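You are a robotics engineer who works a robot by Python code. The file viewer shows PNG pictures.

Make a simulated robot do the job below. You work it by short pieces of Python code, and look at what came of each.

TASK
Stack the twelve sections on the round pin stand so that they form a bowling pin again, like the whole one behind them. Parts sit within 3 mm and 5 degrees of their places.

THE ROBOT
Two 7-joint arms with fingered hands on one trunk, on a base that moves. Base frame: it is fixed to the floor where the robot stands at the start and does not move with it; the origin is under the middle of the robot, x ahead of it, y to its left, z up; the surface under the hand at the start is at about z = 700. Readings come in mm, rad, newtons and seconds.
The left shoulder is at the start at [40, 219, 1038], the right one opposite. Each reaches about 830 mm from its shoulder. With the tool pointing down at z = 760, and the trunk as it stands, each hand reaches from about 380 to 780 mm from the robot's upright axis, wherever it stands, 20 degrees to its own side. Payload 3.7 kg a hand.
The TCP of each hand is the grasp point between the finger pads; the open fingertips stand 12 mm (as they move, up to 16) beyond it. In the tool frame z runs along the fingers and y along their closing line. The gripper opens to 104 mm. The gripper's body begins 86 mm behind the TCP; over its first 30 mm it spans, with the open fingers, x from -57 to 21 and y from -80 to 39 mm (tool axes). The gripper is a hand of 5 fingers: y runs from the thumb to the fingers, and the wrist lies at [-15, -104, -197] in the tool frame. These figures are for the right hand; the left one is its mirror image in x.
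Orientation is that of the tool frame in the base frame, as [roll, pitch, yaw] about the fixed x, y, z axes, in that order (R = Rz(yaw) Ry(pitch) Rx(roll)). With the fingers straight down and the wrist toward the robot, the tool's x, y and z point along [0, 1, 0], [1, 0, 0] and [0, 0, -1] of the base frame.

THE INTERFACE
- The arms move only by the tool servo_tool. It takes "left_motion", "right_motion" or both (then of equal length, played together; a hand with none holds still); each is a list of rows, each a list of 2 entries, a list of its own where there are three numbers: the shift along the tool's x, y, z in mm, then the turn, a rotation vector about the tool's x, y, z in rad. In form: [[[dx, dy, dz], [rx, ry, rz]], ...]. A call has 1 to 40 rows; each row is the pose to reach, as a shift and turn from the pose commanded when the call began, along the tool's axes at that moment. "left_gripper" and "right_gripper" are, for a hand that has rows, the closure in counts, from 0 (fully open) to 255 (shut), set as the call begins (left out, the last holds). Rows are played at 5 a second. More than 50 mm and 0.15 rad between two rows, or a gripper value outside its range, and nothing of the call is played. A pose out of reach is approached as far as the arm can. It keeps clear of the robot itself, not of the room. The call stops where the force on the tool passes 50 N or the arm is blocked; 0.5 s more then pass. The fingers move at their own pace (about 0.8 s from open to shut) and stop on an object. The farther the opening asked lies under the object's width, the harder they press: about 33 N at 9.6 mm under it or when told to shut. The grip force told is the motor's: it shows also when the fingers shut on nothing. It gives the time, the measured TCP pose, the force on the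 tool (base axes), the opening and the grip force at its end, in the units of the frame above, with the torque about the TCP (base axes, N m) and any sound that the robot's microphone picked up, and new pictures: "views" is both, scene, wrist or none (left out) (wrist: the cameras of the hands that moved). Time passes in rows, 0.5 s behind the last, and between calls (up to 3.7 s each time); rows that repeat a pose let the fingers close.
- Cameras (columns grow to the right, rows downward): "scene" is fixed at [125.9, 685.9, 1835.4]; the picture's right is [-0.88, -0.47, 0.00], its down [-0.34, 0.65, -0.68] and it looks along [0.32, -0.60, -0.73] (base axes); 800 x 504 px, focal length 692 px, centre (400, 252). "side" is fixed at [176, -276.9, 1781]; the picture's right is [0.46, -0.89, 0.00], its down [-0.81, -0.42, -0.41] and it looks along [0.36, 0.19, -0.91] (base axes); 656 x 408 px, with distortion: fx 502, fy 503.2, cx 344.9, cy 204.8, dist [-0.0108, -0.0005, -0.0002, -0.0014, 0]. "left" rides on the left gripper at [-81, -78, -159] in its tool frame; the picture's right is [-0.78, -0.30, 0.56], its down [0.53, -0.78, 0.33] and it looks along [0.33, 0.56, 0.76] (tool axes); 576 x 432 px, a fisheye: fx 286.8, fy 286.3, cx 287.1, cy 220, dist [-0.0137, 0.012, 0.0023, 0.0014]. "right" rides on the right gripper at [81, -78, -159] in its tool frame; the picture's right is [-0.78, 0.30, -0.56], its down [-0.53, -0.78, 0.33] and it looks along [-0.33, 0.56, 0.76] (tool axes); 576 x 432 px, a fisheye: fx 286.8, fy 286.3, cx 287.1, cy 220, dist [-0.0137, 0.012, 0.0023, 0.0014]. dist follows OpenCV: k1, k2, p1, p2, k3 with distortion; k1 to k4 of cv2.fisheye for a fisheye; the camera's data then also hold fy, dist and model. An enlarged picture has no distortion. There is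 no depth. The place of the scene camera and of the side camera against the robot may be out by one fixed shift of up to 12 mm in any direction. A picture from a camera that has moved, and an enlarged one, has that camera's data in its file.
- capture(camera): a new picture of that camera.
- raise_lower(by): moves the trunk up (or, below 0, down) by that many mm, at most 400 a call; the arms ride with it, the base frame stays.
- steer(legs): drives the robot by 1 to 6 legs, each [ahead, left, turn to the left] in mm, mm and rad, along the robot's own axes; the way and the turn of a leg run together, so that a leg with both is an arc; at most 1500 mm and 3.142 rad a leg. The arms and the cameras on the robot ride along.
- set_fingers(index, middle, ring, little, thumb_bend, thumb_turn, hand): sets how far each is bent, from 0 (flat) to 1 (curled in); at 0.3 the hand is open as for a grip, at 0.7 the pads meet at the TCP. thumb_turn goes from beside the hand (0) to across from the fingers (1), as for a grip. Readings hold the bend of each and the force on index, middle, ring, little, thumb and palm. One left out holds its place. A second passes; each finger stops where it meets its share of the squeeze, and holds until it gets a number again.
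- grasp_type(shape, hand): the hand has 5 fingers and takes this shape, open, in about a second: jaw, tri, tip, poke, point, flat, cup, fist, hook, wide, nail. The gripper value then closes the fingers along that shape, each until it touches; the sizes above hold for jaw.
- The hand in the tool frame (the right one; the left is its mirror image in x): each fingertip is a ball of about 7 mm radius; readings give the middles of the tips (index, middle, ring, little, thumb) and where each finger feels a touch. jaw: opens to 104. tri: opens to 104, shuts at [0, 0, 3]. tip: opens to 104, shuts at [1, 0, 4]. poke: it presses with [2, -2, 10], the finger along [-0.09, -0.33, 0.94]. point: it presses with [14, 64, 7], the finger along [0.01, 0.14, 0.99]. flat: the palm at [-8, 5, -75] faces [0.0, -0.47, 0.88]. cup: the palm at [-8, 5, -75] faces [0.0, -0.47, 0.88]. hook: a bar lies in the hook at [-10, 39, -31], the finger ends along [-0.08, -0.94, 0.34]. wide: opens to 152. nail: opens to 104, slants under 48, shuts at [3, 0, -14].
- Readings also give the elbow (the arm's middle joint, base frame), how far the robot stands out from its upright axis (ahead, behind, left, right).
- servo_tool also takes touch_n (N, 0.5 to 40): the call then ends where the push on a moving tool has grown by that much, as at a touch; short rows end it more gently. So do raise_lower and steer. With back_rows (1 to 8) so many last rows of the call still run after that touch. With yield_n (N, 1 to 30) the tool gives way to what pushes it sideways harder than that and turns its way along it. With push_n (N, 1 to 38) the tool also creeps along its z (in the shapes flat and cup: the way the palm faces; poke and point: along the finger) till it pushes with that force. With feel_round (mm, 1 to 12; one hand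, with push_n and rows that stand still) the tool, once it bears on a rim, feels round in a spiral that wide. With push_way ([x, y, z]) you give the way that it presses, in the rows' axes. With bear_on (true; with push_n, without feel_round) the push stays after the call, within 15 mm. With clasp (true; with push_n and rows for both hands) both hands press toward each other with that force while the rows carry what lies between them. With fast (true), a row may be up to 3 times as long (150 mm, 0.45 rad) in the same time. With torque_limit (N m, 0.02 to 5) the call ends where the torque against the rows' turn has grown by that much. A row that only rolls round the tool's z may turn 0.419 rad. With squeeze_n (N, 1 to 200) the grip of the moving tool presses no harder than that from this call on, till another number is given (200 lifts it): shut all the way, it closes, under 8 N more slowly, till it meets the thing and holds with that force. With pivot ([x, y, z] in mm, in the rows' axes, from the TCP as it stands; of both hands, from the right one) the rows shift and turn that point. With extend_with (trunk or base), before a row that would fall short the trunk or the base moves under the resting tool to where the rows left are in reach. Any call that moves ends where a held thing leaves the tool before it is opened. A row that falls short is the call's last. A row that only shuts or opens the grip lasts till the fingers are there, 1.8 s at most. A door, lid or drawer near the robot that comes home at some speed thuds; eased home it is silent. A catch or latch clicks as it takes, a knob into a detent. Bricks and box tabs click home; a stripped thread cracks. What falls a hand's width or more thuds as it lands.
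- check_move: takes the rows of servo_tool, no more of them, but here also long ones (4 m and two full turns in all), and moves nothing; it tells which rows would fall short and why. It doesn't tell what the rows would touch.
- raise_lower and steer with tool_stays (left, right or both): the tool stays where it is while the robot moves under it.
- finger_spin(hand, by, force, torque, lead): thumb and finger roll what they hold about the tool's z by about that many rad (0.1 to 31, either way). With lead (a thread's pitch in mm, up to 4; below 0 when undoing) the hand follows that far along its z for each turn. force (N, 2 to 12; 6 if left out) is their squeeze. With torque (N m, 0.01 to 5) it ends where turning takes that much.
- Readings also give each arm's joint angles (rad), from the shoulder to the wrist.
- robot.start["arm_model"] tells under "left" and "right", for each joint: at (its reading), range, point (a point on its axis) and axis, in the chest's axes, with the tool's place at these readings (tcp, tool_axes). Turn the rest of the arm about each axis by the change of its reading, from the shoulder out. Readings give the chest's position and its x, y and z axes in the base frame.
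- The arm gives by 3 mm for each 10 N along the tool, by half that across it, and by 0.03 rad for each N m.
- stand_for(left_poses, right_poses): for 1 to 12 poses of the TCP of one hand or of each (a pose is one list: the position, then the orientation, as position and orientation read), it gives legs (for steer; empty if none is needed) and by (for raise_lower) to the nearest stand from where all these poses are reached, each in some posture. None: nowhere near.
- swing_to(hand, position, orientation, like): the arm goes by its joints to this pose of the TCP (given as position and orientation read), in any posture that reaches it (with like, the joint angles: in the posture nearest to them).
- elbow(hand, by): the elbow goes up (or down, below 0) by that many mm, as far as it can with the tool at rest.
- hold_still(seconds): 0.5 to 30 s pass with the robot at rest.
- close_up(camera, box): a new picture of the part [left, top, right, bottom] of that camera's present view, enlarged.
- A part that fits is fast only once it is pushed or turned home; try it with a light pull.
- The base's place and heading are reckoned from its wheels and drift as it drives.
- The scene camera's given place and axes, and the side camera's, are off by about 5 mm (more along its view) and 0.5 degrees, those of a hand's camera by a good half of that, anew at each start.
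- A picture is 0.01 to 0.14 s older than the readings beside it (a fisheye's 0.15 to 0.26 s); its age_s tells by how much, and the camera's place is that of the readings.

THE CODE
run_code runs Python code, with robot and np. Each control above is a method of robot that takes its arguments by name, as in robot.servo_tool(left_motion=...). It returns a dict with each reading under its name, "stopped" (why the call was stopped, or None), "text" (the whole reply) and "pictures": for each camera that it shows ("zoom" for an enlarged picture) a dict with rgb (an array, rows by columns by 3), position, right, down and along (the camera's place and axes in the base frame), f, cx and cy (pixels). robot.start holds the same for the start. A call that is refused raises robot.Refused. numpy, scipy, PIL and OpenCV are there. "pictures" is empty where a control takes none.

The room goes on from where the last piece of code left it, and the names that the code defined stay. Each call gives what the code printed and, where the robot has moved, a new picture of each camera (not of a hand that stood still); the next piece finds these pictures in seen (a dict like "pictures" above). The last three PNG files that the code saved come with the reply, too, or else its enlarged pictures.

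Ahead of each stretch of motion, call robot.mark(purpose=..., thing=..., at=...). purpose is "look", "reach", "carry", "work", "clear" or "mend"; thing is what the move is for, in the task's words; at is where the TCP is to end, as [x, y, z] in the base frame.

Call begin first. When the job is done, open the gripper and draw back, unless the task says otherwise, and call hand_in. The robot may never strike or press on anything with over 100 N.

Request:
begin()

```text
The code runs in /workdir/runs/start0.
clock: 0.0
left_position: [461.7, 144.8, 991.5]
left_orientation: [-3.139, 0.0, 1.571]
left_wrist_force: [-0.1, -0.8, -0.4]
left_moment: [0.01, -0.05, 0.0]
left_opening: 103.6
left_finger_force: 0.1
left_shape: jaw
left_bend: [0.3, 0.3, 0.3, 0.3, 0.3, 0.97]
left_finger forces: [0.0, 0.0, 0.0, 0.0, 0.0, 0.0]
left_fingertips: [[-6.3, 57.2, 2.6], [11.1, 59.6, 4.1], [28.2, 60.6, -0.2], [42.3, 57.3, -18.9], [-0.2, -59.4, 2.0]]
left_joint angles: [1.412, 0.6, -0.813, 2.033, 1.047, -2.011, 1.059]
left_elbow: [308.2, 386.2, 1008.4]
right_position: [428.6, -242.0, 1029.3]
right_orientation: [-3.14, 0.001, 1.572]
right_wrist_force: [0.0, 0.3, 0.0]
right_moment: [-0.03, 0.04, -0.01]
right_opening: 103.4
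right_finger_force: 0.0
right_shape: jaw
right_bend: [0.3, 0.3, 0.3, 0.3, 0.3, 0.97]
right_finger forces: [0.0, 0.1, 0.1, 0.0, 0.0, 0.0]
right_fingertips: [[5.6, 57.4, 2.2], [-11.3, 58.9, 4.1], [-27.9, 59.2, -0.7], [-42.7, 56.7, -18.4], [0.9, -59.3, 1.7]]
right_joint angles: [1.478, 0.915, -0.716, 2.087, -1.85, 1.965, -2.213]
right_elbow: [243.7, -461.3, 1034.6]
trunk travel left (down, up): [-275.0, 196.0]
robot x, y, heading: [2.1, 0.9, -0.005]
stands out: [538.0, 409.0, 462.0, 541.0]
chest position: [1.2, -0.8, 1037.2]
chest axes: [[1.0, 0.0, -0.0016], [0.0, 1.0, 0.0005], [0.0016, -0.0005, 1.0]]
at 0 s; pictures: scene, right, left, side
```

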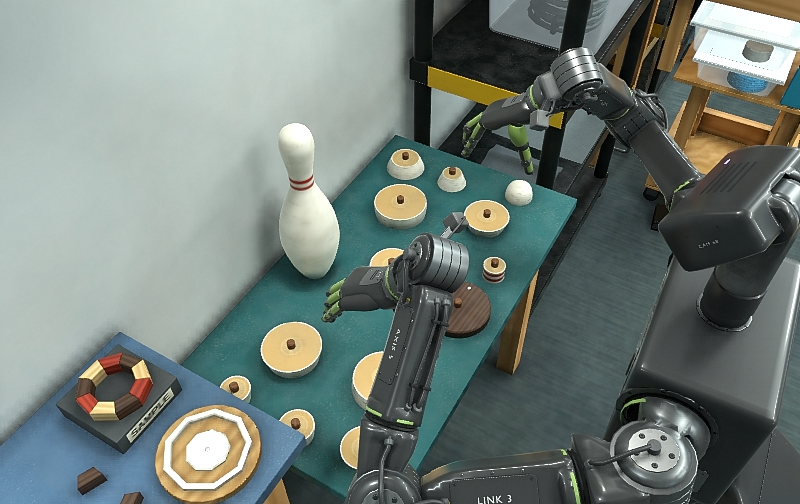

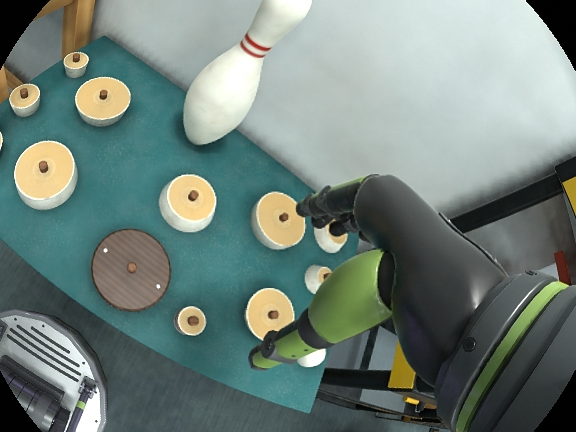

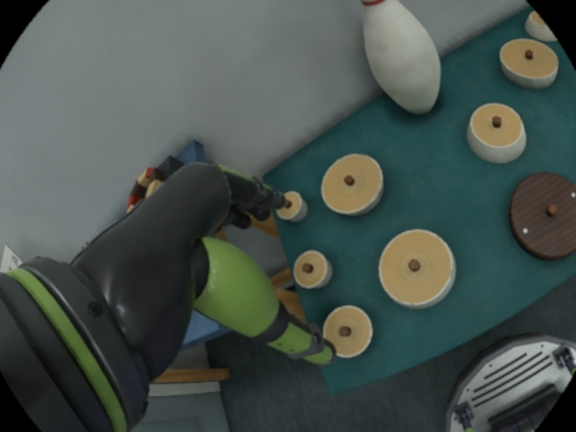

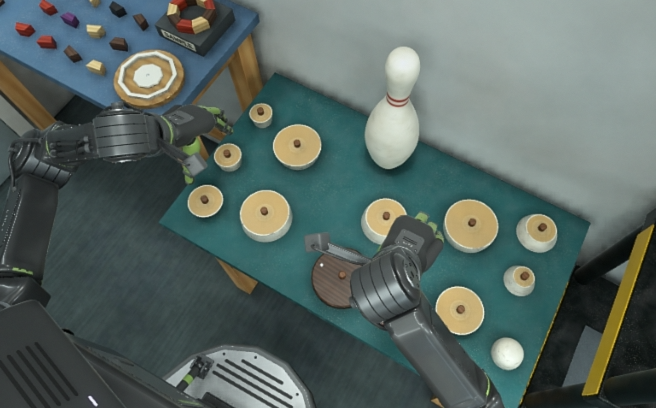

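```python
import numpy as np, cv2, json
from PIL import Image
print(robot.start.keys())
for k,v in robot.start['pictures'].items():
    print(k, {kk:(vv if kk!='rgb' else vv.shape) for kk,vv in v.items()})
print(robot.start['arm_model'])
r=robot.close_up(camera='side',box=[150,60,400,260])
print(r['text'])
z1=r['pictures']['zoom']; print({kk:(vv if kk!='rgb' else vv.shape) for kk,vv in z1.items()})
r=robot.close_up(camera='side',box=[350,180,600,400])
z2=r['pictures']['zoom']
r=robot.close_up(camera='scene',box=[240,100,560,340])
z3=r['pictures']['zoom']
```

```text
dict_keys(['stopped', 'text', 'clock', 'left_position', 'left_orientation', 'left_wrist_force', 'left_moment', 'left_opening', 'left_finger_force', 'left_shape', 'left_bend', 'left_finger forces', 'left_fingertips', 'left_joint angles', 'left_elbow', 'right_position', 'right_orientation', 'right_wrist_force', 'right_moment', 'right_opening', 'right_finger_force', 'right_shape', 'right_bend', 'right_finger forces', 'right_fingertips', 'right_joint angles', 'right_elbow', 'trunk travel left (down, up)', 'robot x, y, heading', 'stands out', 'chest position', 'chest axes', 'pictures', 'arm_model'])
scene {'position': array([ 125.9,  685.9, 1835.4]), 'right': array([-0.884 , -0.4676,  0.    ]), 'down': array([-0.3436,  0.6496, -0.6782]), 'along': array([ 0.3171, -0.5995, -0.7349]), 'f': 692.4, 'cx': 400.0, 'cy': 252.0, 'age_s': 0.018, 'rgb': (504, 800, 3)}
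right {'position': array([ 351.4, -159.9, 1188.6]), 'right': array([ 0.2963, -0.7761,  0.5566]), 'down': array([-0.7773, -0.5345, -0.3316]), 'along': array([ 0.555 , -0.3344, -0.7617]), 'f': 286.8, 'cx': 287.1, 'cy': 220.0, 'fy': 286.3, 'dist': array([-0.0137,  0.012 ,  0.0023,  0.0014]), 'model': 'fisheye', 'age_s': 0.21, 'rgb': (432, 576, 3)}
left {'position': array([ 384.6,   63.3, 1151.2]), 'right': array([-0.2964, -0.7765, -0.5561]), 'down': array([-0.7772,  0.5344, -0.332 ]), 'along': array([ 0.5551,  0.3338, -0.7619]), 'f': 286.8, 'cx': 287.1, 'cy': 220.0, 'fy': 286.3, 'dist': array([-0.0137,  0.012 ,  0.0023,  0.0014]), 'model': 'fisheye', 'age_s': 0.216, 'rgb': (432, 576, 3)}
side {'position': array([ 176. , -276.9, 1781. ]), 'right': array([ 0.4639, -0.8859,  0.    ]), 'down': array([-0.8091, -0.4237, -0.4074]), 'along': array([ 0.3609,  0.189 , -0.9133]), 'f': 502.0, 'cx': 344.9, 'cy': 204.8, 'fy': 503.2, 'dist': array([-0.0108, -0.0005, -0.0002, -0.0014,  0.    ]), 'model': 'radial', 'age_s': 0.05, 'rgb': (408, 656, 3)}
{'left': {'at': [1.41197, 0.60039, -0.8135, 2.03261, 1.0472, -2.01132, 1.05872], 'range': [[-1.15192, 2.96706], [-0.40143, 2.56563], [-2.56563, 2.56563], [0.03491, 2.51327], [-2.86234, 2.86234], [-2.00713, 2.00713], [-3.00197, 3.00197]], 'point': [[38.4, 151.1, 0.6], [38.4, 219.7, 0.5], [115.9, 273.4, -11.8], [307.1, 386.9, -28.3], [335.3, 317.8, 31.9], [354.5, 160.8, 152.9], [387.7, 160.8, 109.0]], 'axis': [[0.0, -1.0, 0.0005], [0.1566, 0.0005, 0.9877], [-0.8149, -0.5649, 0.1295], [0.2695, -0.5672, -0.7783], [-0.0962, 0.7883, -0.6078], [-0.6951, -0.4902, -0.5258], [-0.6035, 0.0003, 0.7974]], 'slides': [False, False, False, False, False, False, False], 'tcp': [459.3, 145.8, -44.2], 'tool_axes': [[-0.0001, 1.0, -0.0005], [1.0, 0.0001, 0.0021],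 [0.0021, -0.0005, -1.0]]}, 'right': {'at': [1.47847, 0.91403, -0.71541, 2.08654, -1.85057, 1.96489, -2.2136], 'range': [[-1.15192, 2.96706], [-0.40143, 2.56563], [-2.56563, 2.56563], [0.03491, 2.51327], [-2.86234, 2.86234], [-2.00713, 2.00713], [-3.00197, 3.00197]], 'point': [[38.4, -150.1, 0.7], [38.4, -218.6, 0.8], [96.3, -294.0, -4.5], [243.0, -461.8, -2.6], [279.0, -402.3, 63.3], [320.7, -255.1, 190.7], [353.9, -255.2, 146.9]], 'axis': [[0.0, -1.0, 0.0005], [-0.0907, -0.0005, -0.9959], [0.6081, -0.7919, -0.055], [-0.5358, -0.4606, 0.7077], [0.2096, 0.7393, 0.6399], [-0.6382, 0.5992, -0.4833], [0.6035, -0.0005, -0.7974]], 'slides': [False, False, False, False, False, False, False], 'tcp': [425.6, -240.3, -6.3], 'tool_axes': [[0.0001, 1.0, -0.0005], [1.0, -0.0001, 0.0021], [0.0021, -0.0005, -1.0]]}}
2.06 times; it has an f, cx and cy of its own
{'position': array([ 176. , -276.9, 1781. ]), 'right': array([ 0.4639, -0.8859,  0.    ]), 'down': array([-0.8091, -0.4237, -0.4074]), 'along': array([ 0.3609,  0.189 , -0.9133]), 'f': 1034.5, 'cx': 472.0, 'cy': 297.9, 'age_s': 0.05, 'rgb': (412, 656, 3)}
at 0 s; pictures: 002_zoom.png, 003_zoom.png, 004_zoom.png
```

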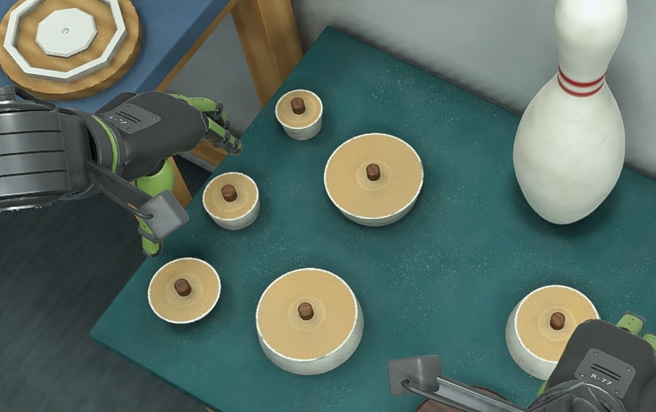

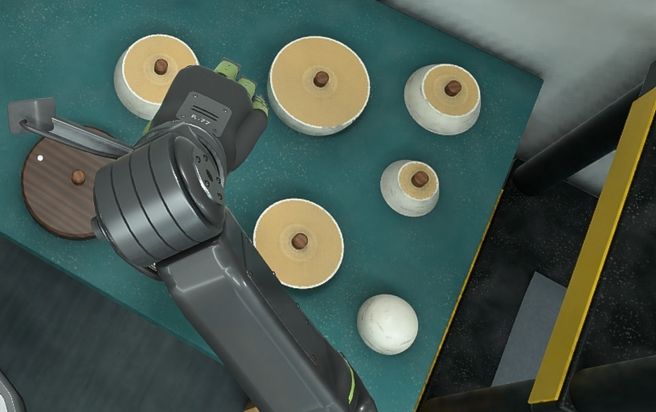

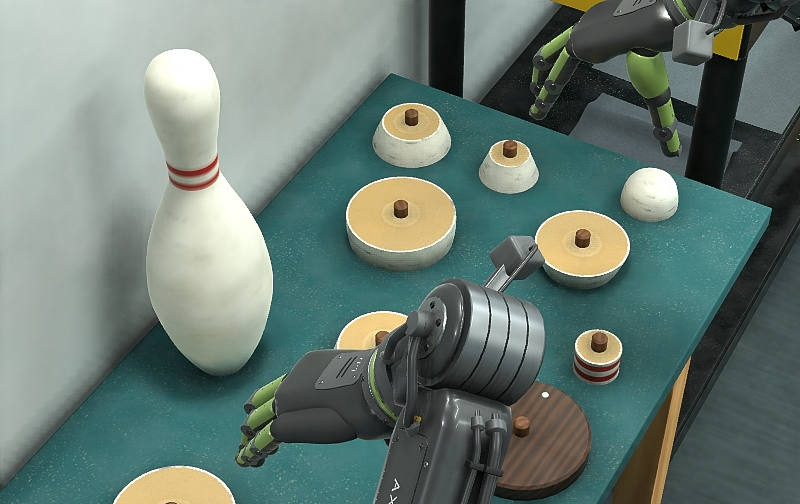

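```python
import pickle
from scipy.spatial.transform import Rotation as Rot
from scipy.optimize import least_squares
def proj(cam,P):
    P=np.atleast_2d(P)-cam['position']
    x=P@cam['right'];y=P@cam['down'];z=P@cam['along']
    f=cam['f'];fy=cam.get('fy',f)
    m=cam.get('model')
    a=x/z;b=y/z
    if m=='fisheye':
        r=np.hypot(x,y);th=np.arctan2(r,z);k=cam['dist']
        td=th*(1+k[0]*th**2+k[1]*th**4+k[2]*th**6+k[3]*th**8)
        a=td*x/np.maximum(r,1e-9);b=td*y/np.maximum(r,1e-9)
    elif m=='radial':
        k1,k2,p1,p2,k3=cam['dist'];r2=a*a+b*b
        s=1+k1*r2+k2*r2**2+k3*r2**3
        a,b=a*s+2*p1*a*b+p2*(r2+2*a*a), b*s+p1*(r2+2*b*b)+2*p2*a*b
    return np.stack([cam['cx']+f*a,cam['cy']+fy*b],1)
def ray(cam,uv):
    uv=np.atleast_2d(np.array(uv,float))
    f=cam['f'];fy=cam.get('fy',f)
    K=np.array([[f,0,cam['cx']],[0,fy,cam['cy']],[0,0,1]])
    m=cam.get('model')
    if m=='fisheye':
        n=cv2.fisheye.undistortPoints(uv[:,None,:],K,np.array(cam['dist']))[:,0]
    elif m=='radial':
        n=cv2.undistortPoints(uv[:,None,:],K,np.array(cam['dist']))[:,0]
    else:
        n=np.stack([(uv[:,0]-cam['cx'])/f,(uv[:,1]-cam['cy'])/fy],1)
    d=n[:,:1]*cam['right']+n[:,1:]*cam['down']+cam['along']
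    return d/np.linalg.norm(d,axis=1,keepdims=True)
def atz(cam,uv,z):
    d=ray(cam,uv);t=(z-cam['position'][2])/d[:,2]
    return cam['position']+d*t[:,None]
def tri(obs):
    A=np.zeros((3,3));b=np.zeros(3)
    for cam,uv in obs:
        d=ray(cam,uv)[0];M=np.eye(3)-np.outer(d,d);A+=M;b+=M@cam['position']
    P=np.linalg.solve(A,b)
    return P,[np.round(proj(c,P)[0]-np.array(u),1) for c,u in obs]
S0=robot.start['pictures']
pegs={'A':{'side':(260.5,110),'scene':(234.5,385),'right':(76,56),'left':(287,204)},
'B':{'side':(297,142),'scene':(291,342),'right':(103,93),'left':(349,180)},
'C':{'side':(227,152),'scene':(296,422),'right':(24,91),'left':(307,268)},
'D':{'side':(204,199),'left':(344,331)},
'E':{'side':(263.5,210),'right':(43,165),'left':(414,265)},
'F':{'side':(387,214),'right':(193,194),'left':(497,120)},
'G':{'side':(472,221),'scene':(400,199),'right':(284,217),'left':(529,53)},
'H':{'side':(541,225),'scene':(405,153)},
'I':{'side':(524,275),'scene':(453,169)},
'J':{'side':(460,309),'scene':(486,211),'right':(273,314)},
'L':{'scene':(495,261),'right':(193,320)},
'S':{'side':(342,274),'scene':(457,302),'right':(131,268),'left':(552,209)}}
P0={}
for k,o in pegs.items():
    P,e=tri([(S0[c],uv) for c,uv in o.items()]);P0[k]=P
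    print(k,P.round(1),e)
P0['K']=tri([(S0['side'],(508,354)),(S0['scene'],(519,191))])[0];print(P0['K'])
```

```text
A [711.5 230.  746.8] [array([2.7, 2.3]), array([-2. , -0.5]), array([-2.6, -1.1]), array([-0.7, -0.1])]
B [672.  104.5 750.4] [array([2.5, 2.4]), array([-1.7, -0.5]), array([-2.6, -2. ]), array([0. , 0.1])]
C [574.5 239.3 744.8] [array([2.7, 2.4]), array([-3.3, -1.2]), array([-3.1, -0.8]), array([-0.1,  0.6])]
D [445.1 211.5 772.2] [array([ 1.7, -0.4]), array([-1. ,  2.4])]
E [490.3  85.9 742.8] [array([3.4, 1.5]), array([-2.6, -1.7]), array([-1.7,  0.9])]
F [ 601.9 -163.   755.7] [array([1.5, 2. ]), array([-1.9, -2.9]), array([ 0.2, -0.4])]
G [ 669.6 -334.8  760. ] [array([0.6, 2.6]), array([-1.5,  0. ]), array([-1.3, -3. ]), array([ 1.9, -0.5])]
H [ 722.9 -465.4  780.6] [array([-0.4,  0.7]), array([-0.6, -0.4])]
I [ 600.4 -470.6  776.8] [array([-0.7,  1.5]), array([-1.2, -0.8])]
J [ 477.3 -380.5  771.4] [array([-0.4,  0.8]), array([-1.1, -0.5]), array([-0.1,  0.5])]
L [ 408.1 -264.2  756.4] [array([-2.1, -0.6]), array([-0.8,  2.8])]
S [ 437.7 -137.7  743.4] [array([2. , 2.4]), array([-2.7, -1.1]), array([-3.5, -2.3]), array([1.9, 1.4])]
[ 444.08223377 -502.65191874  747.41476771]
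at 0 s; pictures: none, as the robot has not moved
```

```python
Z={}
def zoom_at(cname,cam,P,half_mm,minpx=None):
    uv=proj(cam,P)[0]
    H,W=cam['rgb'].shape[:2]
    dist=np.linalg.norm(P-cam['position'])
    h=max(half_mm*cam['f']/dist, H/12)
    w=h*W/H
    box=[uv[0]-w,uv[1]-h,uv[0]+w,uv[1]+h]
    box=[int(max(0,box[0])),int(max(0,box[1])),int(min(W,box[2])),int(min(H,box[3]))]
    r=robot.close_up(camera=cname,box=box)
    return r['pictures']['zoom']
vis={'side':'ABCDEFGHIJKS','scene':'ABCGHIJKLS','right':'ABCEFGJLS','left':'ABCDEFGS'}
for c,ks in vis.items():
    for k in ks:
        P=P0[k].copy();P[2]=730
        Z[(k,c)]=zoom_at(c,S0[c],P,75 if k in 'BEGFJS' else 55)
def sheet(keys,name,cols=3,w=520):
    ims=[]
    for kk in keys:
        z=Z[kk] if not isinstance(kk,dict) else kk
        im=z['rgb'].copy()
        s=w/im.shape[1]
        im=cv2.resize(im,None,fx=s,fy=s,interpolation=cv2.INTER_AREA)
        pad=np.zeros((int(w*0.76),w,3),np.uint8);hh=min(pad.shape[0],im.shape[0]);pad[:hh]=im[:hh,:w]
        cv2.putText(pad,str(kk) if not isinstance(kk,dict) else '',(5,20),0,0.6,(255,255,0),2)
        ims.append(pad)
    while len(ims)%cols: ims.append(np.zeros_like(ims[0]))
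    out=np.vstack([np.hstack(ims[i:i+cols]) for i in range(0,len(ims),cols)])
    Image.fromarray(out).save(name)
sheet([(k,'side') for k in vis['side']],'s1.png',4,400)
sheet([(k,'scene') for k in vis['scene']],'s2.png',4,400)
sheet([(k,'right') for k in vis['right']]+[(k,'left') for k in vis['left']],'s3.png',5,320)
```

```text
at 0 s; pictures: s1.png, s2.png, s3.png
```

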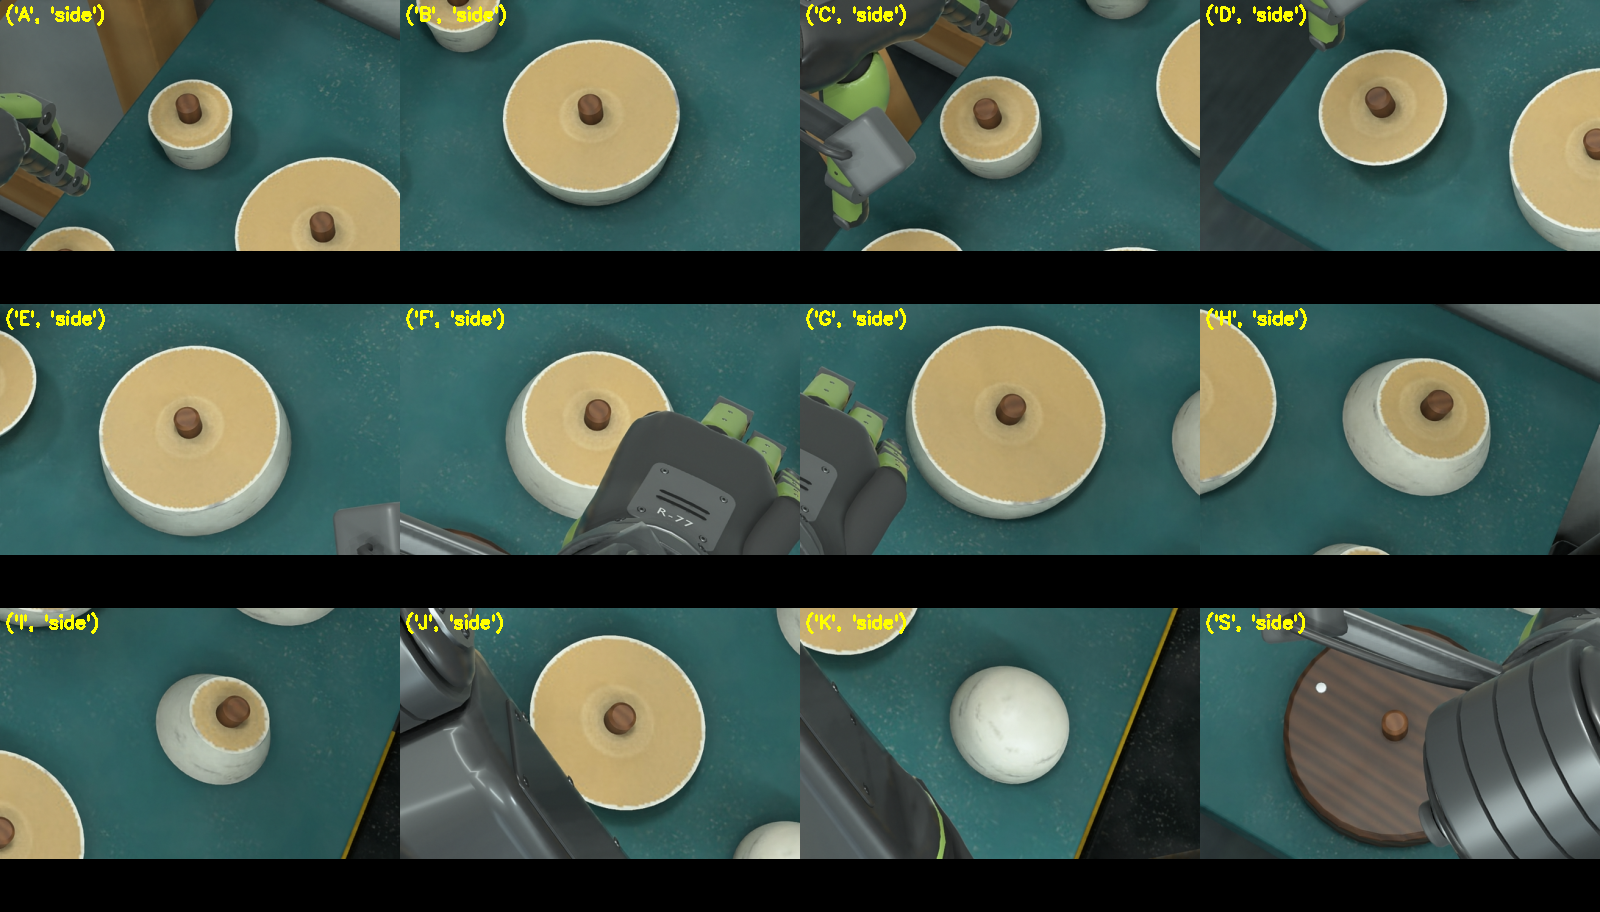

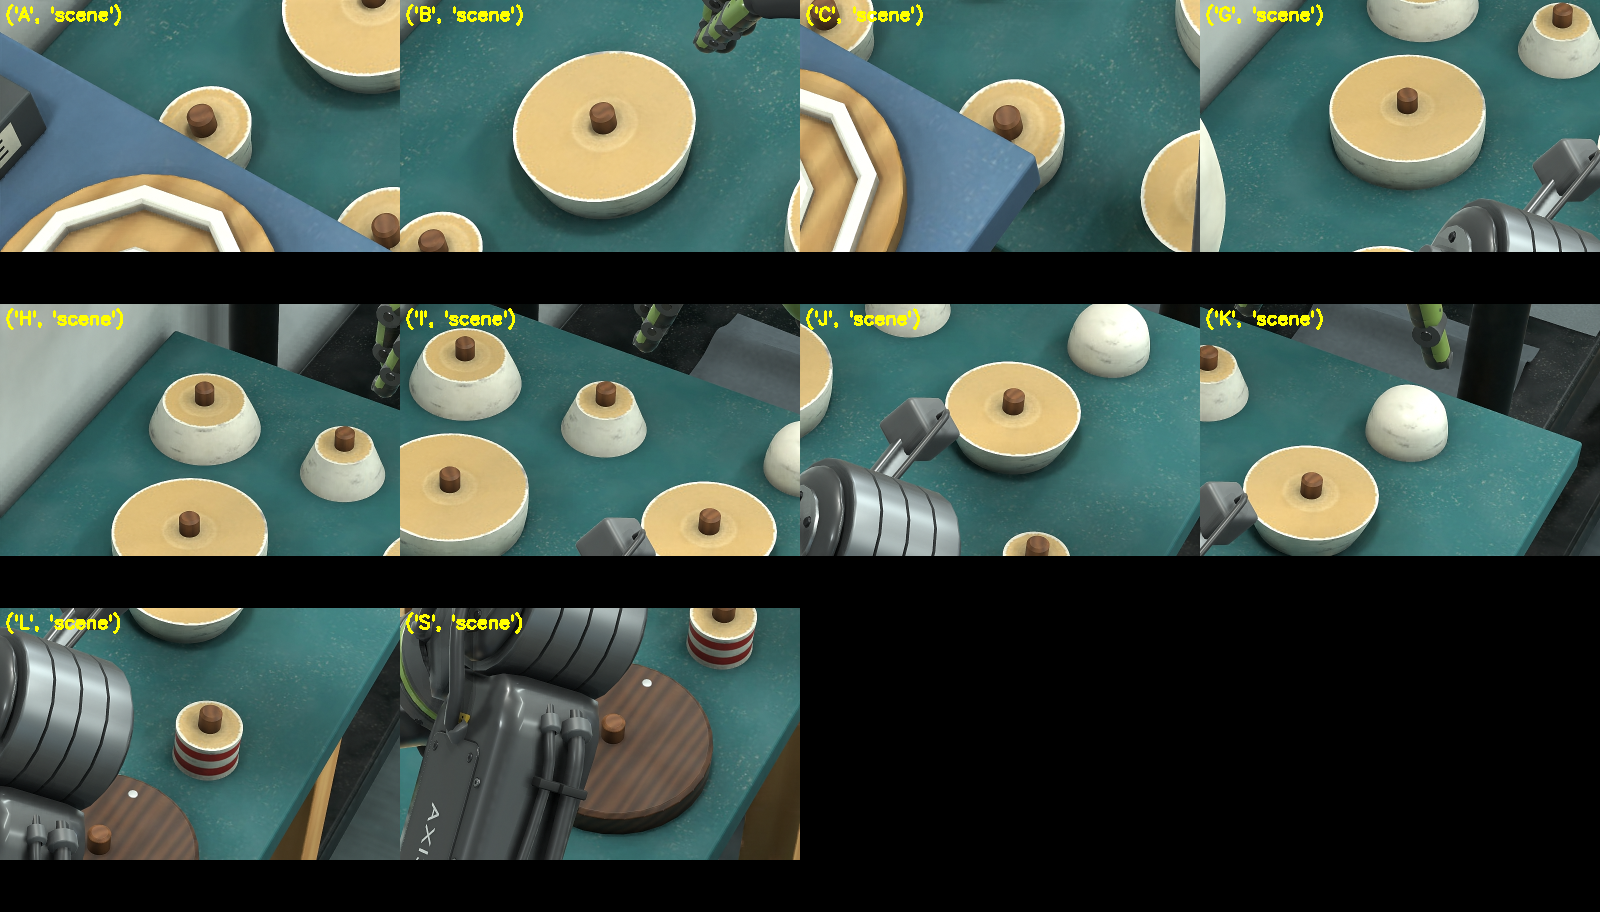

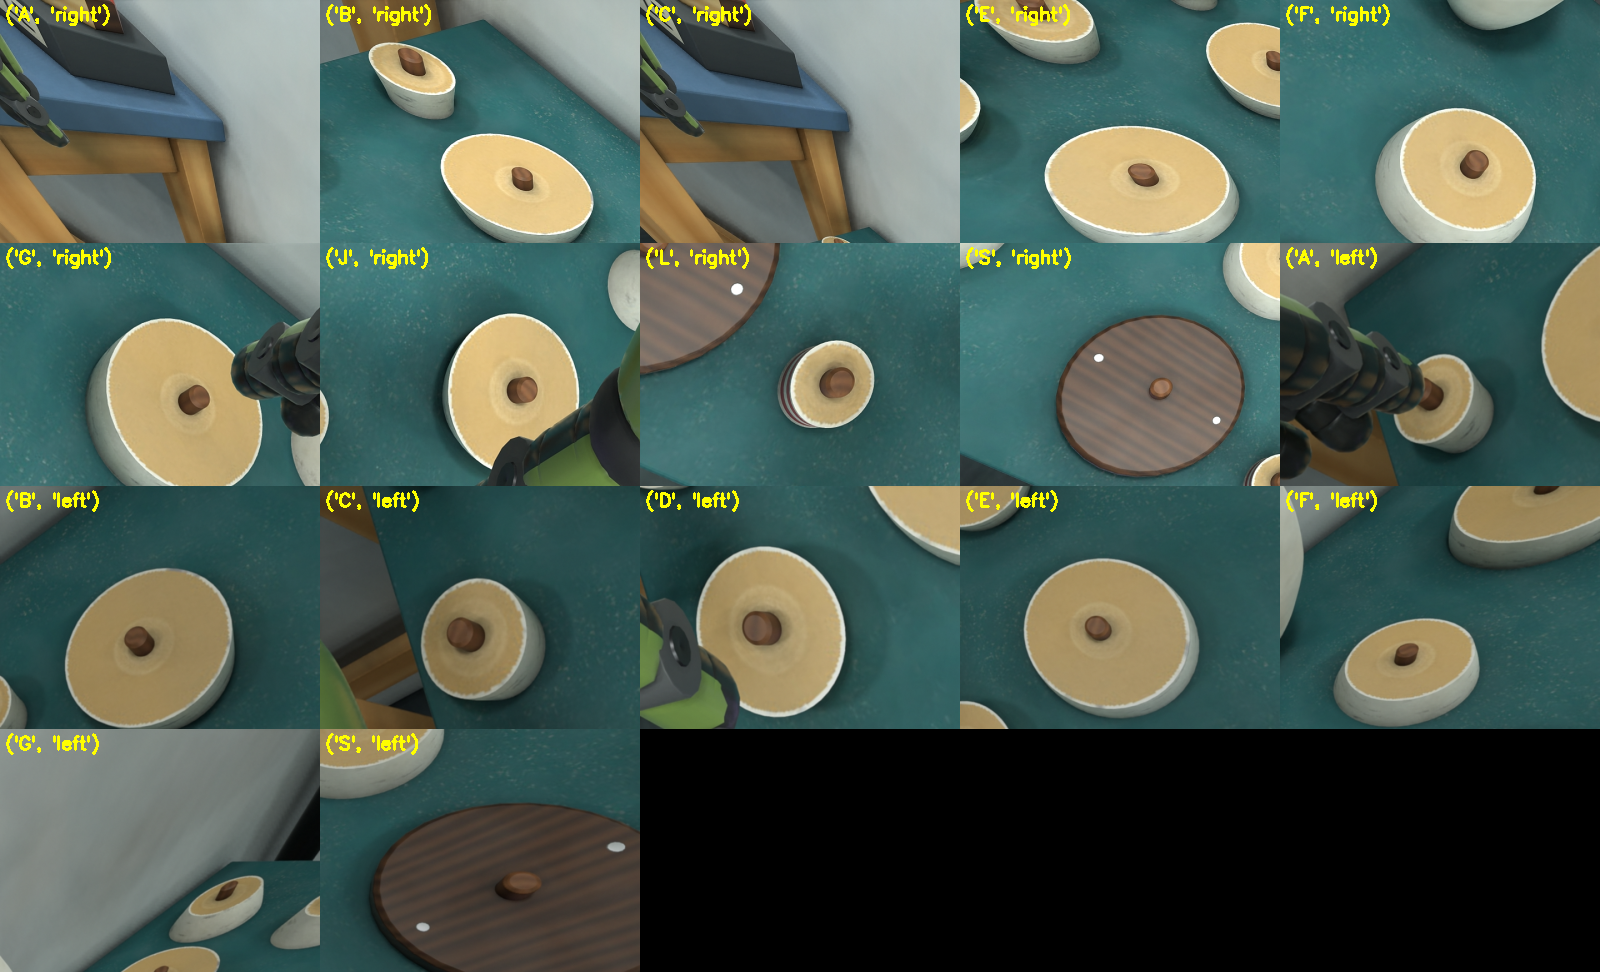

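```python
from scipy import ndimage as ndi
def tanmask(rgb):
    hsv=cv2.cvtColor(rgb,cv2.COLOR_RGB2HSV)
    return ((hsv[...,0]>=12)&(hsv[...,0]<=28)&(hsv[...,1]>60)&(hsv[...,1]<170)&(hsv[...,2]>110))
def fitcirc(Q,tol=0.8,it=300):
    rng=np.random.default_rng(0);best=None
    for _ in range(it):
        s=Q[rng.choice(len(Q),3,replace=False)]
        A=np.c_[2*s,np.ones(3)]
        try: c=np.linalg.solve(A,(s**2).sum(1))
        except: continue
        r=np.sqrt(c[2]+c[0]**2+c[1]**2)
        inl=np.abs(np.linalg.norm(Q-c[:2],axis=1)-r)<tol
        if best is None or inl.sum()>best.sum():best=inl
    for _ in range(3):
        s=Q[best];c=np.linalg.lstsq(np.c_[2*s,np.ones(len(s))],(s**2).sum(1),rcond=None)[0]
        r=np.sqrt(c[2]+c[0]**2+c[1]**2)
        best=np.abs(np.linalg.norm(Q-c[:2],axis=1)-r)<tol
    return c[:2],r,best
def rim(cam,P,ztop,tol=0.8):
    rgb=cam['rgb'];m=tanmask(rgb)
    m=ndi.binary_opening(m,iterations=1)
    lab,n=ndi.label(m)
    # component by ring of samples round P
    a=np.linspace(0,6.28,40);ring=np.c_[P[0]+14*np.cos(a),P[1]+14*np.sin(a),np.full(40,ztop)]
    uv=proj(cam,ring).round().astype(int)
    ok=(uv[:,0]>=0)&(uv[:,1]>=0)&(uv[:,0]<m.shape[1])&(uv[:,1]<m.shape[0])
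    l=lab[uv[ok,1],uv[ok,0]];l=l[l>0]
    if len(l)==0:return None
    mm=lab==np.bincount(l).argmax()
    cs,_=cv2.findContours(mm.astype(np.uint8),cv2.RETR_EXTERNAL,cv2.CHAIN_APPROX_NONE)
    c=max(cs,key=len)[:,0].astype(float)
    c=c[(c[:,0]>1)&(c[:,1]>1)&(c[:,0]<m.shape[1]-2)&(c[:,1]<m.shape[0]-2)]
    Q=atz(cam,c,ztop)[:,:2]
    cc,r,inl=fitcirc(Q,tol)
    # refine on the white rim's ridge (brightest blue channel)
    a=np.linspace(0,2*np.pi,120,endpoint=False);rs=np.arange(r-2,r+4,0.1)
    B=cv2.GaussianBlur(rgb[...,2].astype(np.float32),(0,0),0.8)
    pts=[];ia=np.arctan2(Q[inl,1]-cc[1],Q[inl,0]-cc[0])
    for t in a:
        if np.min(np.abs((ia-t+np.pi)%(2*np.pi)-np.pi))>0.04: continue
        u=proj(cam,np.c_[cc[0]+rs*np.cos(t),cc[1]+rs*np.sin(t),np.full(len(rs),ztop)])
        if u.min()<1 or u[:,0].max()>m.shape[1]-2 or u[:,1].max()>m.shape[0]-2: continue
        v=ndi.map_coordinates(B,[u[:,1],u[:,0]],order=1)
        i=v.argmax()
        if 0<i<len(v)-1 and v[i]>v[0]+30: pts.append(u[i])
    pts=np.array(pts)
    if len(pts)<15:return None
    Q=atz(cam,pts,ztop)[:,:2];cc,r,inl=fitcirc(Q,0.6)
    return cc,r,pts[inl]
RIM={}
for (k,c),z in Z.items():
    if k in 'KS':continue
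    try:o=rim(z,P0[k],738)
    except Exception as e:o=None
    if o is None: print(k,c,None);continue
    RIM[(k,c)]=o[2]
    print(k,c,o[0].round(1),round(2*o[1],1),len(o[2]))
```

```text
A side [711.9 238.9] 55.1 120
B side [673.9 113.4] 114.1 120
C side [573.1 246.1] 62.4 120
D side [449.2 226.1] 78.4 120
E side [487.6  91.1] 109.5 117
F side [ 604.4 -157.2] 91.0 87
G side [ 678.9 -333.5] 117.6 117
H side [ 740.6 -476.6] 67.0 117
I side [ 616.3 -478.9] 45.3 119
J side [ 487.  -384.5] 99.1 101
A scene [706.7 232.1] 55.7 75
B scene [668.3 105.2] 115.5 120
C scene [566.8 241.5] 63.1 70
G scene [ 672.6 -350. ] 119.5 119
H scene [ 734.9 -494.5] 68.1 118
I scene [ 609.1 -497.1] 46.1 113
J scene [ 478.1 -400.5] 100.7 109
L scene [ 404.5 -269.7] 46.0 120
A right [711.1 221. ] 53.8 111
B right [673.   96.9] 112.6 120
C right [573.5 228.8] 61.1 115
E right [488.2  76.3] 108.6 116
F right [ 602.8 -171.1] 90.2 120
G right [ 675.8 -346.6] 116.5 106
J right [ 485.2 -395.6] 98.0 87
L right [ 413.1 -267.2] 45.2 120
A left [712.4 229.8] 54.8 95
B left [674.6 104.9] 113.5 118
C left [574.1 237.5] 61.9 120
D left [450.6 217.9] 78.0 103
E left [488.7  82.9] 109.0 120
F left [ 604.9 -165. ] 90.7 120
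G left [ 679.1 -341.6] 117.1 112
at 0 s; pictures: none, as the robot has not moved
```

```python
def corr(cam,base,p):
    # p: shift(3), rotvec(3) in base axes
    c=dict(cam);R=Rot.from_rotvec(p[3:6]).as_matrix()
    c['position']=cam['position']+p[:3]
    for a in('right','down','along'):c[a]=R@cam[a]
    return c
cams=['side','scene','right','left'];secs='ABCDEFGHIJL'
def unpack(x):
    return {c:x[6*i:6*i+6] for i,c in enumerate(cams)},{k:x[24+4*i:28+4*i] for i,k in enumerate(secs)}
def res(x,hp=3.0):
    cp,sp=unpack(x);out=[]
    for (k,c),pts in RIM.items():
        cam=corr(Z[(k,c)],None,cp[c]);s=sp[k]
        Q=atz(cam,pts,s[2])[:,:2]
        out.append((np.linalg.norm(Q-s[:2],axis=1)-s[3])/0.3*np.sqrt(8/120))
    for c in cams:
        fx=c in('side','scene')
        out.append(cp[c][:3]/(8 if fx else 2.5));out.append(cp[c][3:]/np.radians(0.5 if fx else 0.28))
    zs=np.array([sp[k][2] for k in secs]);out.append((zs-zs.mean())/hp)
    return np.concatenate(out)
x0=np.r_[np.zeros(24),np.concatenate([[P0[k][0],P0[k][1],738,40] for k in secs])]
sol=least_squares(res,x0,x_scale=np.r_[np.tile([1,1,1,.001,.001,.001],4),np.ones(44)])
CP,SP=unpack(sol.x)
print(np.sqrt(np.mean(sol.fun**2)))
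for c in cams:print(c,CP[c][:3].round(1),np.degrees(CP[c][3:]).round(2))
for k in secs:print(k,SP[k][:3].round(1),round(2*SP[k][3],1))
cov=np.linalg.inv(sol.jac.T@sol.jac);print(np.sqrt(np.diag(cov))[24:32].round(2))
r=robot.close_up(camera='scene',box=[210,110,410,290]);ZP=r['pictures']['zoom']
r=robot.close_up(camera='side',box=[290,35,500,180]);ZP2=r['pictures']['zoom']
```

```text
0.14885498613887027
side [ -1.8 -10.2   5.9] [-0.05 -0.09 -0.19]
scene [ 3.7 -7.1 -6.3] [ 0.33 -0.41  0.08]
right [-0.7  1.5  1. ] [ 0.06 -0.35  0.16]
left [ 0.6  0.2 -1. ] [ 0.01 -0.2  -0.1 ]
A [719.4 231.8 732.4] 55.5
B [680.9 105.2 732. ] 115.4
C [579.8 240.5 730.3] 63.0
D [454.  220.4 730.6] 79.4
E [492.3  83.2 731.6] 110.7
F [ 609.7 -168.5  731.9] 92.1
G [ 684.2 -347.   732.8] 118.9
H [ 747.1 -492.2  731.3] 67.9
I [ 621.2 -494.2  731.1] 45.9
J [ 490.5 -398.2  730.5] 100.3
L [ 416.5 -266.7  732. ] 45.8
[3.05 2.63 3.58 0.19 2.79 2.18 3.56 0.36]
at 0 s; pictures: 044_zoom.png, 045_zoom.png
```

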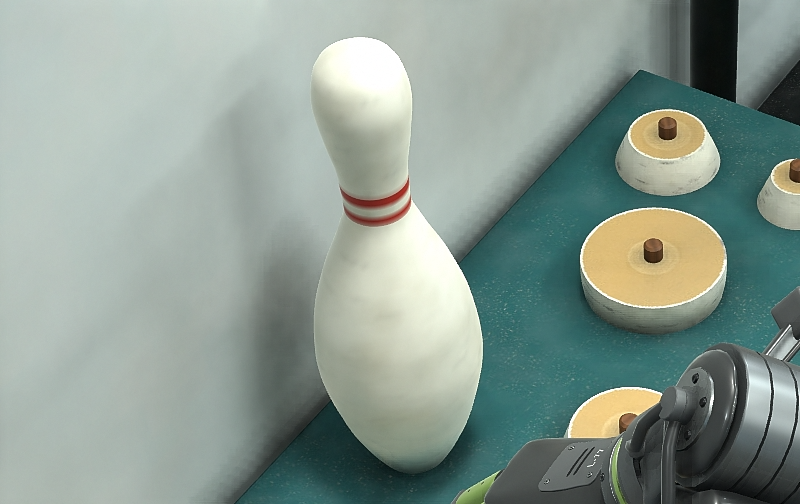

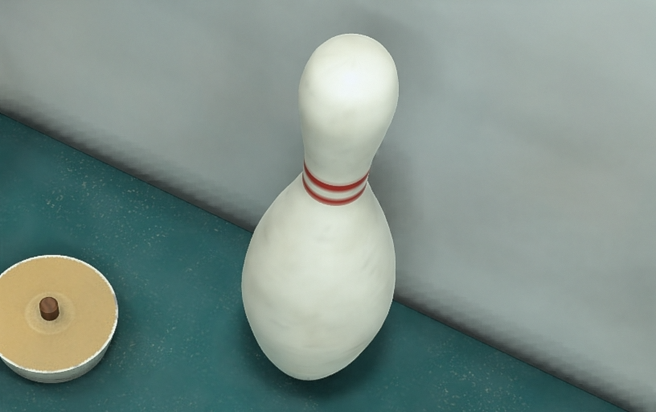

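```python
def cc(k,c): return corr(Z[(k,c)],None,CP[c])
def circ(x,y,z,r,n=90):
    a=np.linspace(0,2*np.pi,n);return np.c_[x+r*np.cos(a),y+r*np.sin(a),np.full(n,z)]
def draw(im,cam,P,col,s=1,dots=True):
    uv=(proj(cam,P)+0.5)*s-0.5
    for u in uv:
        if np.all(np.abs(u)<1e4): cv2.circle(im,(int(round(u[0]*16)),int(round(u[1]*16))),12,col,-1,cv2.LINE_AA,4)
order='DJBGEFHILACK'
top={k:2*SP[k][3]+1.5 for k in secs}
bot={order[i]:(top[order[i-1]] if i else 52) for i in range(12)}
ims=[]
for k,c in [('G','scene'),('H','scene'),('I','scene'),('L','scene'),('J','scene'),('B','scene'),('A','side'),('C','side'),('E','side'),('F','right'),('B','right'),('E','right')]:
    cam=cc(k,c);im=cam['rgb'].copy();s=SP[k]
    draw(im,cam,circ(s[0],s[1],s[2]-31.75,bot[k]/2,50),(255,0,0))
    draw(im,cam,circ(s[0],s[1],s[2],7,20),(0,0,255));draw(im,cam,circ(s[0],s[1],s[2]+14,7,20),(0,255,255))
    u=proj(cam,s[:3]-[0,0,10])[0].astype(int);h=170
    im=cv2.copyMakeBorder(im,h,h,h+30,h+30,0)[u[1]:u[1]+2*h,u[0]:u[0]+2*h+60]
    ims.append(im)
Image.fromarray(np.vstack([np.hstack(ims[i:i+4]) for i in(0,4,8)])).save('o1.png')
SC={c:corr(S0[c],None,CP[c]) for c in cams}
print('blue corner near',tri([(SC['scene'],(305,436)),(SC['side'],(150,137))]))
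print('blue corner far',tri([(SC['scene'],(119,332)),(SC['side'],(259,13))]))
print('table corners',atz(SC['side'],[(275,73),(590,222),(160,223)],700).round(0),atz(SC['scene'],[(396,135),(578,199)],700).round(0))
print('pin top',tri([(SC['scene'],(295,133)),(SC['side'],(403,56))]))
```

```text
blue corner near (array([481.25479034, 318.82899671, 905.07022355]), [array([3.3, 2.1]), array([ 1.2, -2.6])])
blue corner far (array([870.19584596, 299.93355563, 896.36266812]), [array([-0.5, -0.4]), array([-0.1,  0.4])])
table corners [[ 863.  280.  700.]
 [ 833. -596.  700.]
 [ 366.  297.  700.]] [[ 830. -597.  700.]
 [ 331. -580.  700.]]
pin top (array([ 762.25915311,  -99.4213701 , 1073.73598379]), [array([-0.9, -0.9]), array([-0.5,  1.2])])
at 0 s; pictures: o1.png
```

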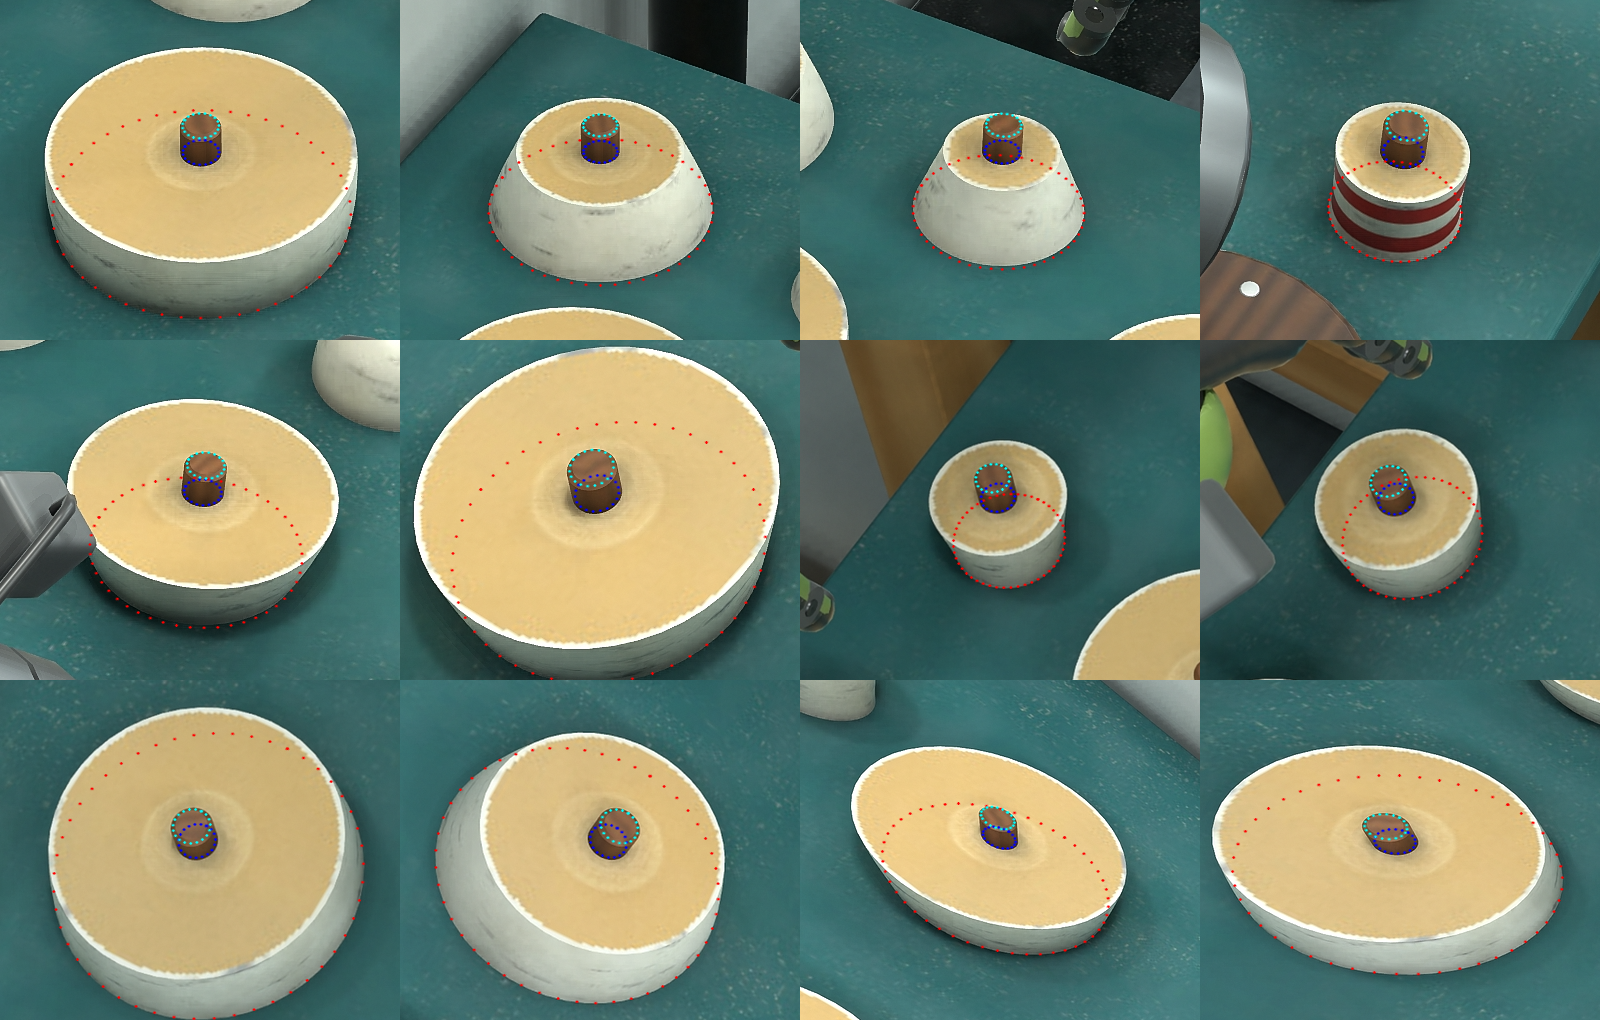

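```python
r=robot.close_up(camera='scene',box=[390,0,800,260]);ZR=r['pictures']['zoom']
r=robot.close_up(camera='side',box=[400,170,656,408]);ZR2=r['pictures']['zoom']
r=robot.close_up(camera='side',box=[0,0,300,190]);ZR3=r['pictures']['zoom']
for z in(ZR,ZR2,ZR3):print(z['rgb'].shape,z['f'],z['cx'],z['cy'])
```

```text
(504, 800, 3) 1342.1 24.6 488.5
(412, 656, 3) 863.4 56.1 59.9
(412, 656, 3) 1084.7 750.4 443.4
at 0 s; pictures: 046_zoom.png, 047_zoom.png, 048_zoom.png
```

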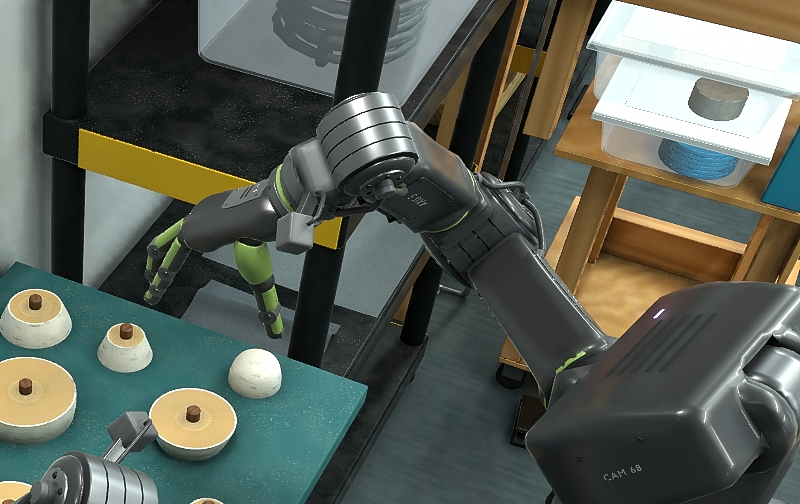

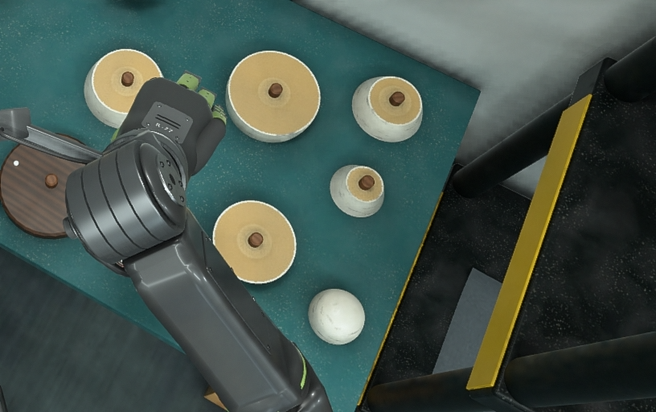

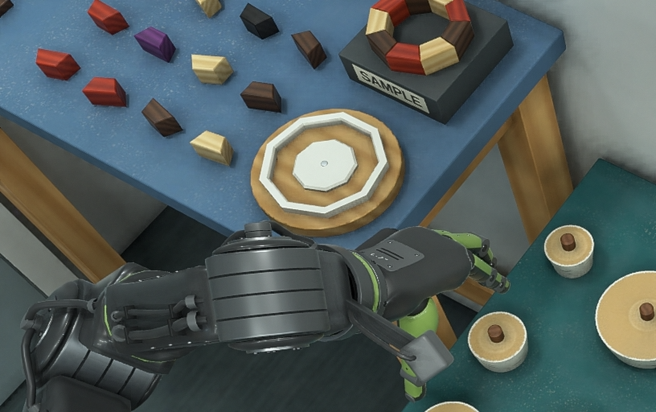

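```python
a=corr(ZR,None,CP['scene']);b=corr(ZR2,None,CP['side']);c3=corr(ZR3,None,CP['side'])
print('rack far top',tri([(a,(80,129)),(b,(591,96))]))
print('rack far bot',tri([(a,(78,167)),(b,(568,105))]))
print('rack near bot',tri([(a,(337,250)),(b,(468,390))]))
print('blue far',tri([(SC['scene'],(119,332)),(c3,(563,27))]))
print('blue edge',atz(c3,[(563,27),(400,222),(230,232),(0,110)],897).round(0),atz(SC['scene'],[(305,436),(119,332),(252,504)],897).round(0))
print('cart',atz(a,[(555,150),(800,218)],600).round(0),atz(a,[(510,380)],30).round(0))
# stand: two white dots and peg top
def blob(cam,uv,rad=14):
    g=cam['rgb'][...,2].astype(float);u,v=map(int,uv)
    w=g[v-rad:v+rad+1,u-rad:u+rad+1];m=w>(w.max()+np.median(w))/2
    yy,xx=np.nonzero(m);return (u-rad+xx.mean(),v-rad+yy.mean())
zr,zl,zs,zc=cc('S','right'),cc('S','left'),cc('S','side'),cc('S','scene')
print(zr['rgb'].shape,zs['rgb'].shape,zc['rgb'].shape)
k1=576/320
d1=tri([(zr,blob(zr,((1098-960)*k1,(358-243)*k1))),(zl,blob(zl,((422-320)*k1,(927-729)*k1),20)),(zs,blob(zs,((1321-1200)*1.64,(688-608)*1.64)))])
d2=tri([(zr,blob(zr,((1216-960)*k1,(420-243)*k1))),(zl,blob(zl,((616-320)*k1,(847-729)*k1),22)),(zc,blob(zc,((647-400)*2,(683-608)*2)))])
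print(d1,d2,(d1[0]+d2[0])/2,np.linalg.norm(d1[0]-d2[0]))
ST=(d1[0]+d2[0])/2
ims=[]
for cam in(zr,zl,zs,zc):
    im=cam['rgb'].copy()
    draw(im,cam,circ(ST[0],ST[1],ST[2]-.5,8,20),(0,0,255));draw(im,cam,circ(ST[0],ST[1],ST[2]+13.5,8,20),(0,255,255));draw(im,cam,circ(ST[0],ST[1],ST[2]-.5,65,60),(255,0,0))
    p=np.zeros((504,800,3),np.uint8);p[:im.shape[0],:im.shape[1]]=im;ims.append(p)
Image.fromarray(np.vstack([np.hstack(ims[:2]),np.hstack(ims[2:])])).save('o1.png')
AM=robot.start['arm_model']
def fk(hand,q,chest,axes=np.eye(3)):
    m=AM[hand];R=np.eye(3);t=np.zeros(3);pts=[]
    for i in range(7):
        p=np.array(m['point'][i]);ax=np.array(m['axis'][i]);ax=ax/np.linalg.norm(ax)
        pts.append(R@p+t)
        Ri=Rot.from_rotvec(ax*(q[i]-m['at'][i])).as_matrix()
        t=R@(p-Ri@p)+t;R=R@Ri
    tcp=R@np.array(m['tcp'])+t;Rt=R@np.array(m['tool_axes']).T
    A=np.array(axes).T
    return (A@np.array(pts).T).T+chest, A@tcp+chest, A@Rt
print(fk('left',AM['left']['at'],np.array(robot.start['chest position'])))
```

```text
rack far top (array([ 767.27584249, -653.91003437,  891.24407862]), [array([0.3, 0.3]), array([ 0.2, -0.4])])
rack far bot (array([ 772.82467438, -653.47157328,  837.69471693]), [array([-2.6, -2.3]), array([-1.9,  3.5])])
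rack near bot (array([ 416.99360175, -641.49461339,  834.31223439]), [array([-0.6, -0.3]), array([-0.3,  0.7])])
blue far (array([868.7009979 , 301.03803945, 899.59578238]), [array([-0.9, -0.7]), array([-0.5,  1.7])])
blue edge [[873. 304. 897.]
 [581. 313. 897.]
 [494. 454. 897.]
 [505. 763. 897.]] [[491. 315. 897.]
 [868. 300. 897.]
 [499. 435. 897.]]
cart [[  259. -1362.   600.]
 [ -111. -1348.   600.]] [[  212. -1468.    30.]]
(576, 576, 3) (412, 656, 3) (504, 800, 3)
(array([445.9003845 , -89.69388543, 719.93499932]), [array([-0.3, -0.1]), array([-0.2, -0.4]), array([0.1, 0.3])]) (array([ 441.8208388 , -194.09528306,  720.0554701 ]), [array([-0.2,  0. ]), array([-0.3, -0.7]), array([0.4, 0.3])]) [ 443.86061165 -141.89458425  719.99523471] 104.48114199504404
Traceback (most recent call last):
  File "code8", line 25, in <module>
    p=np.zeros((504,800,3),np.uint8);p[:im.shape[0],:im.shape[1]]=im;ims.append(p)
                                     ~^^^^^^^^^^^^^^^^^^^^^^^^^^^
ValueError: could not broadcast input array from shape (576,576,3) into shape (504,576,3)
at 0 s; pictures: none, as the robot has not moved
```

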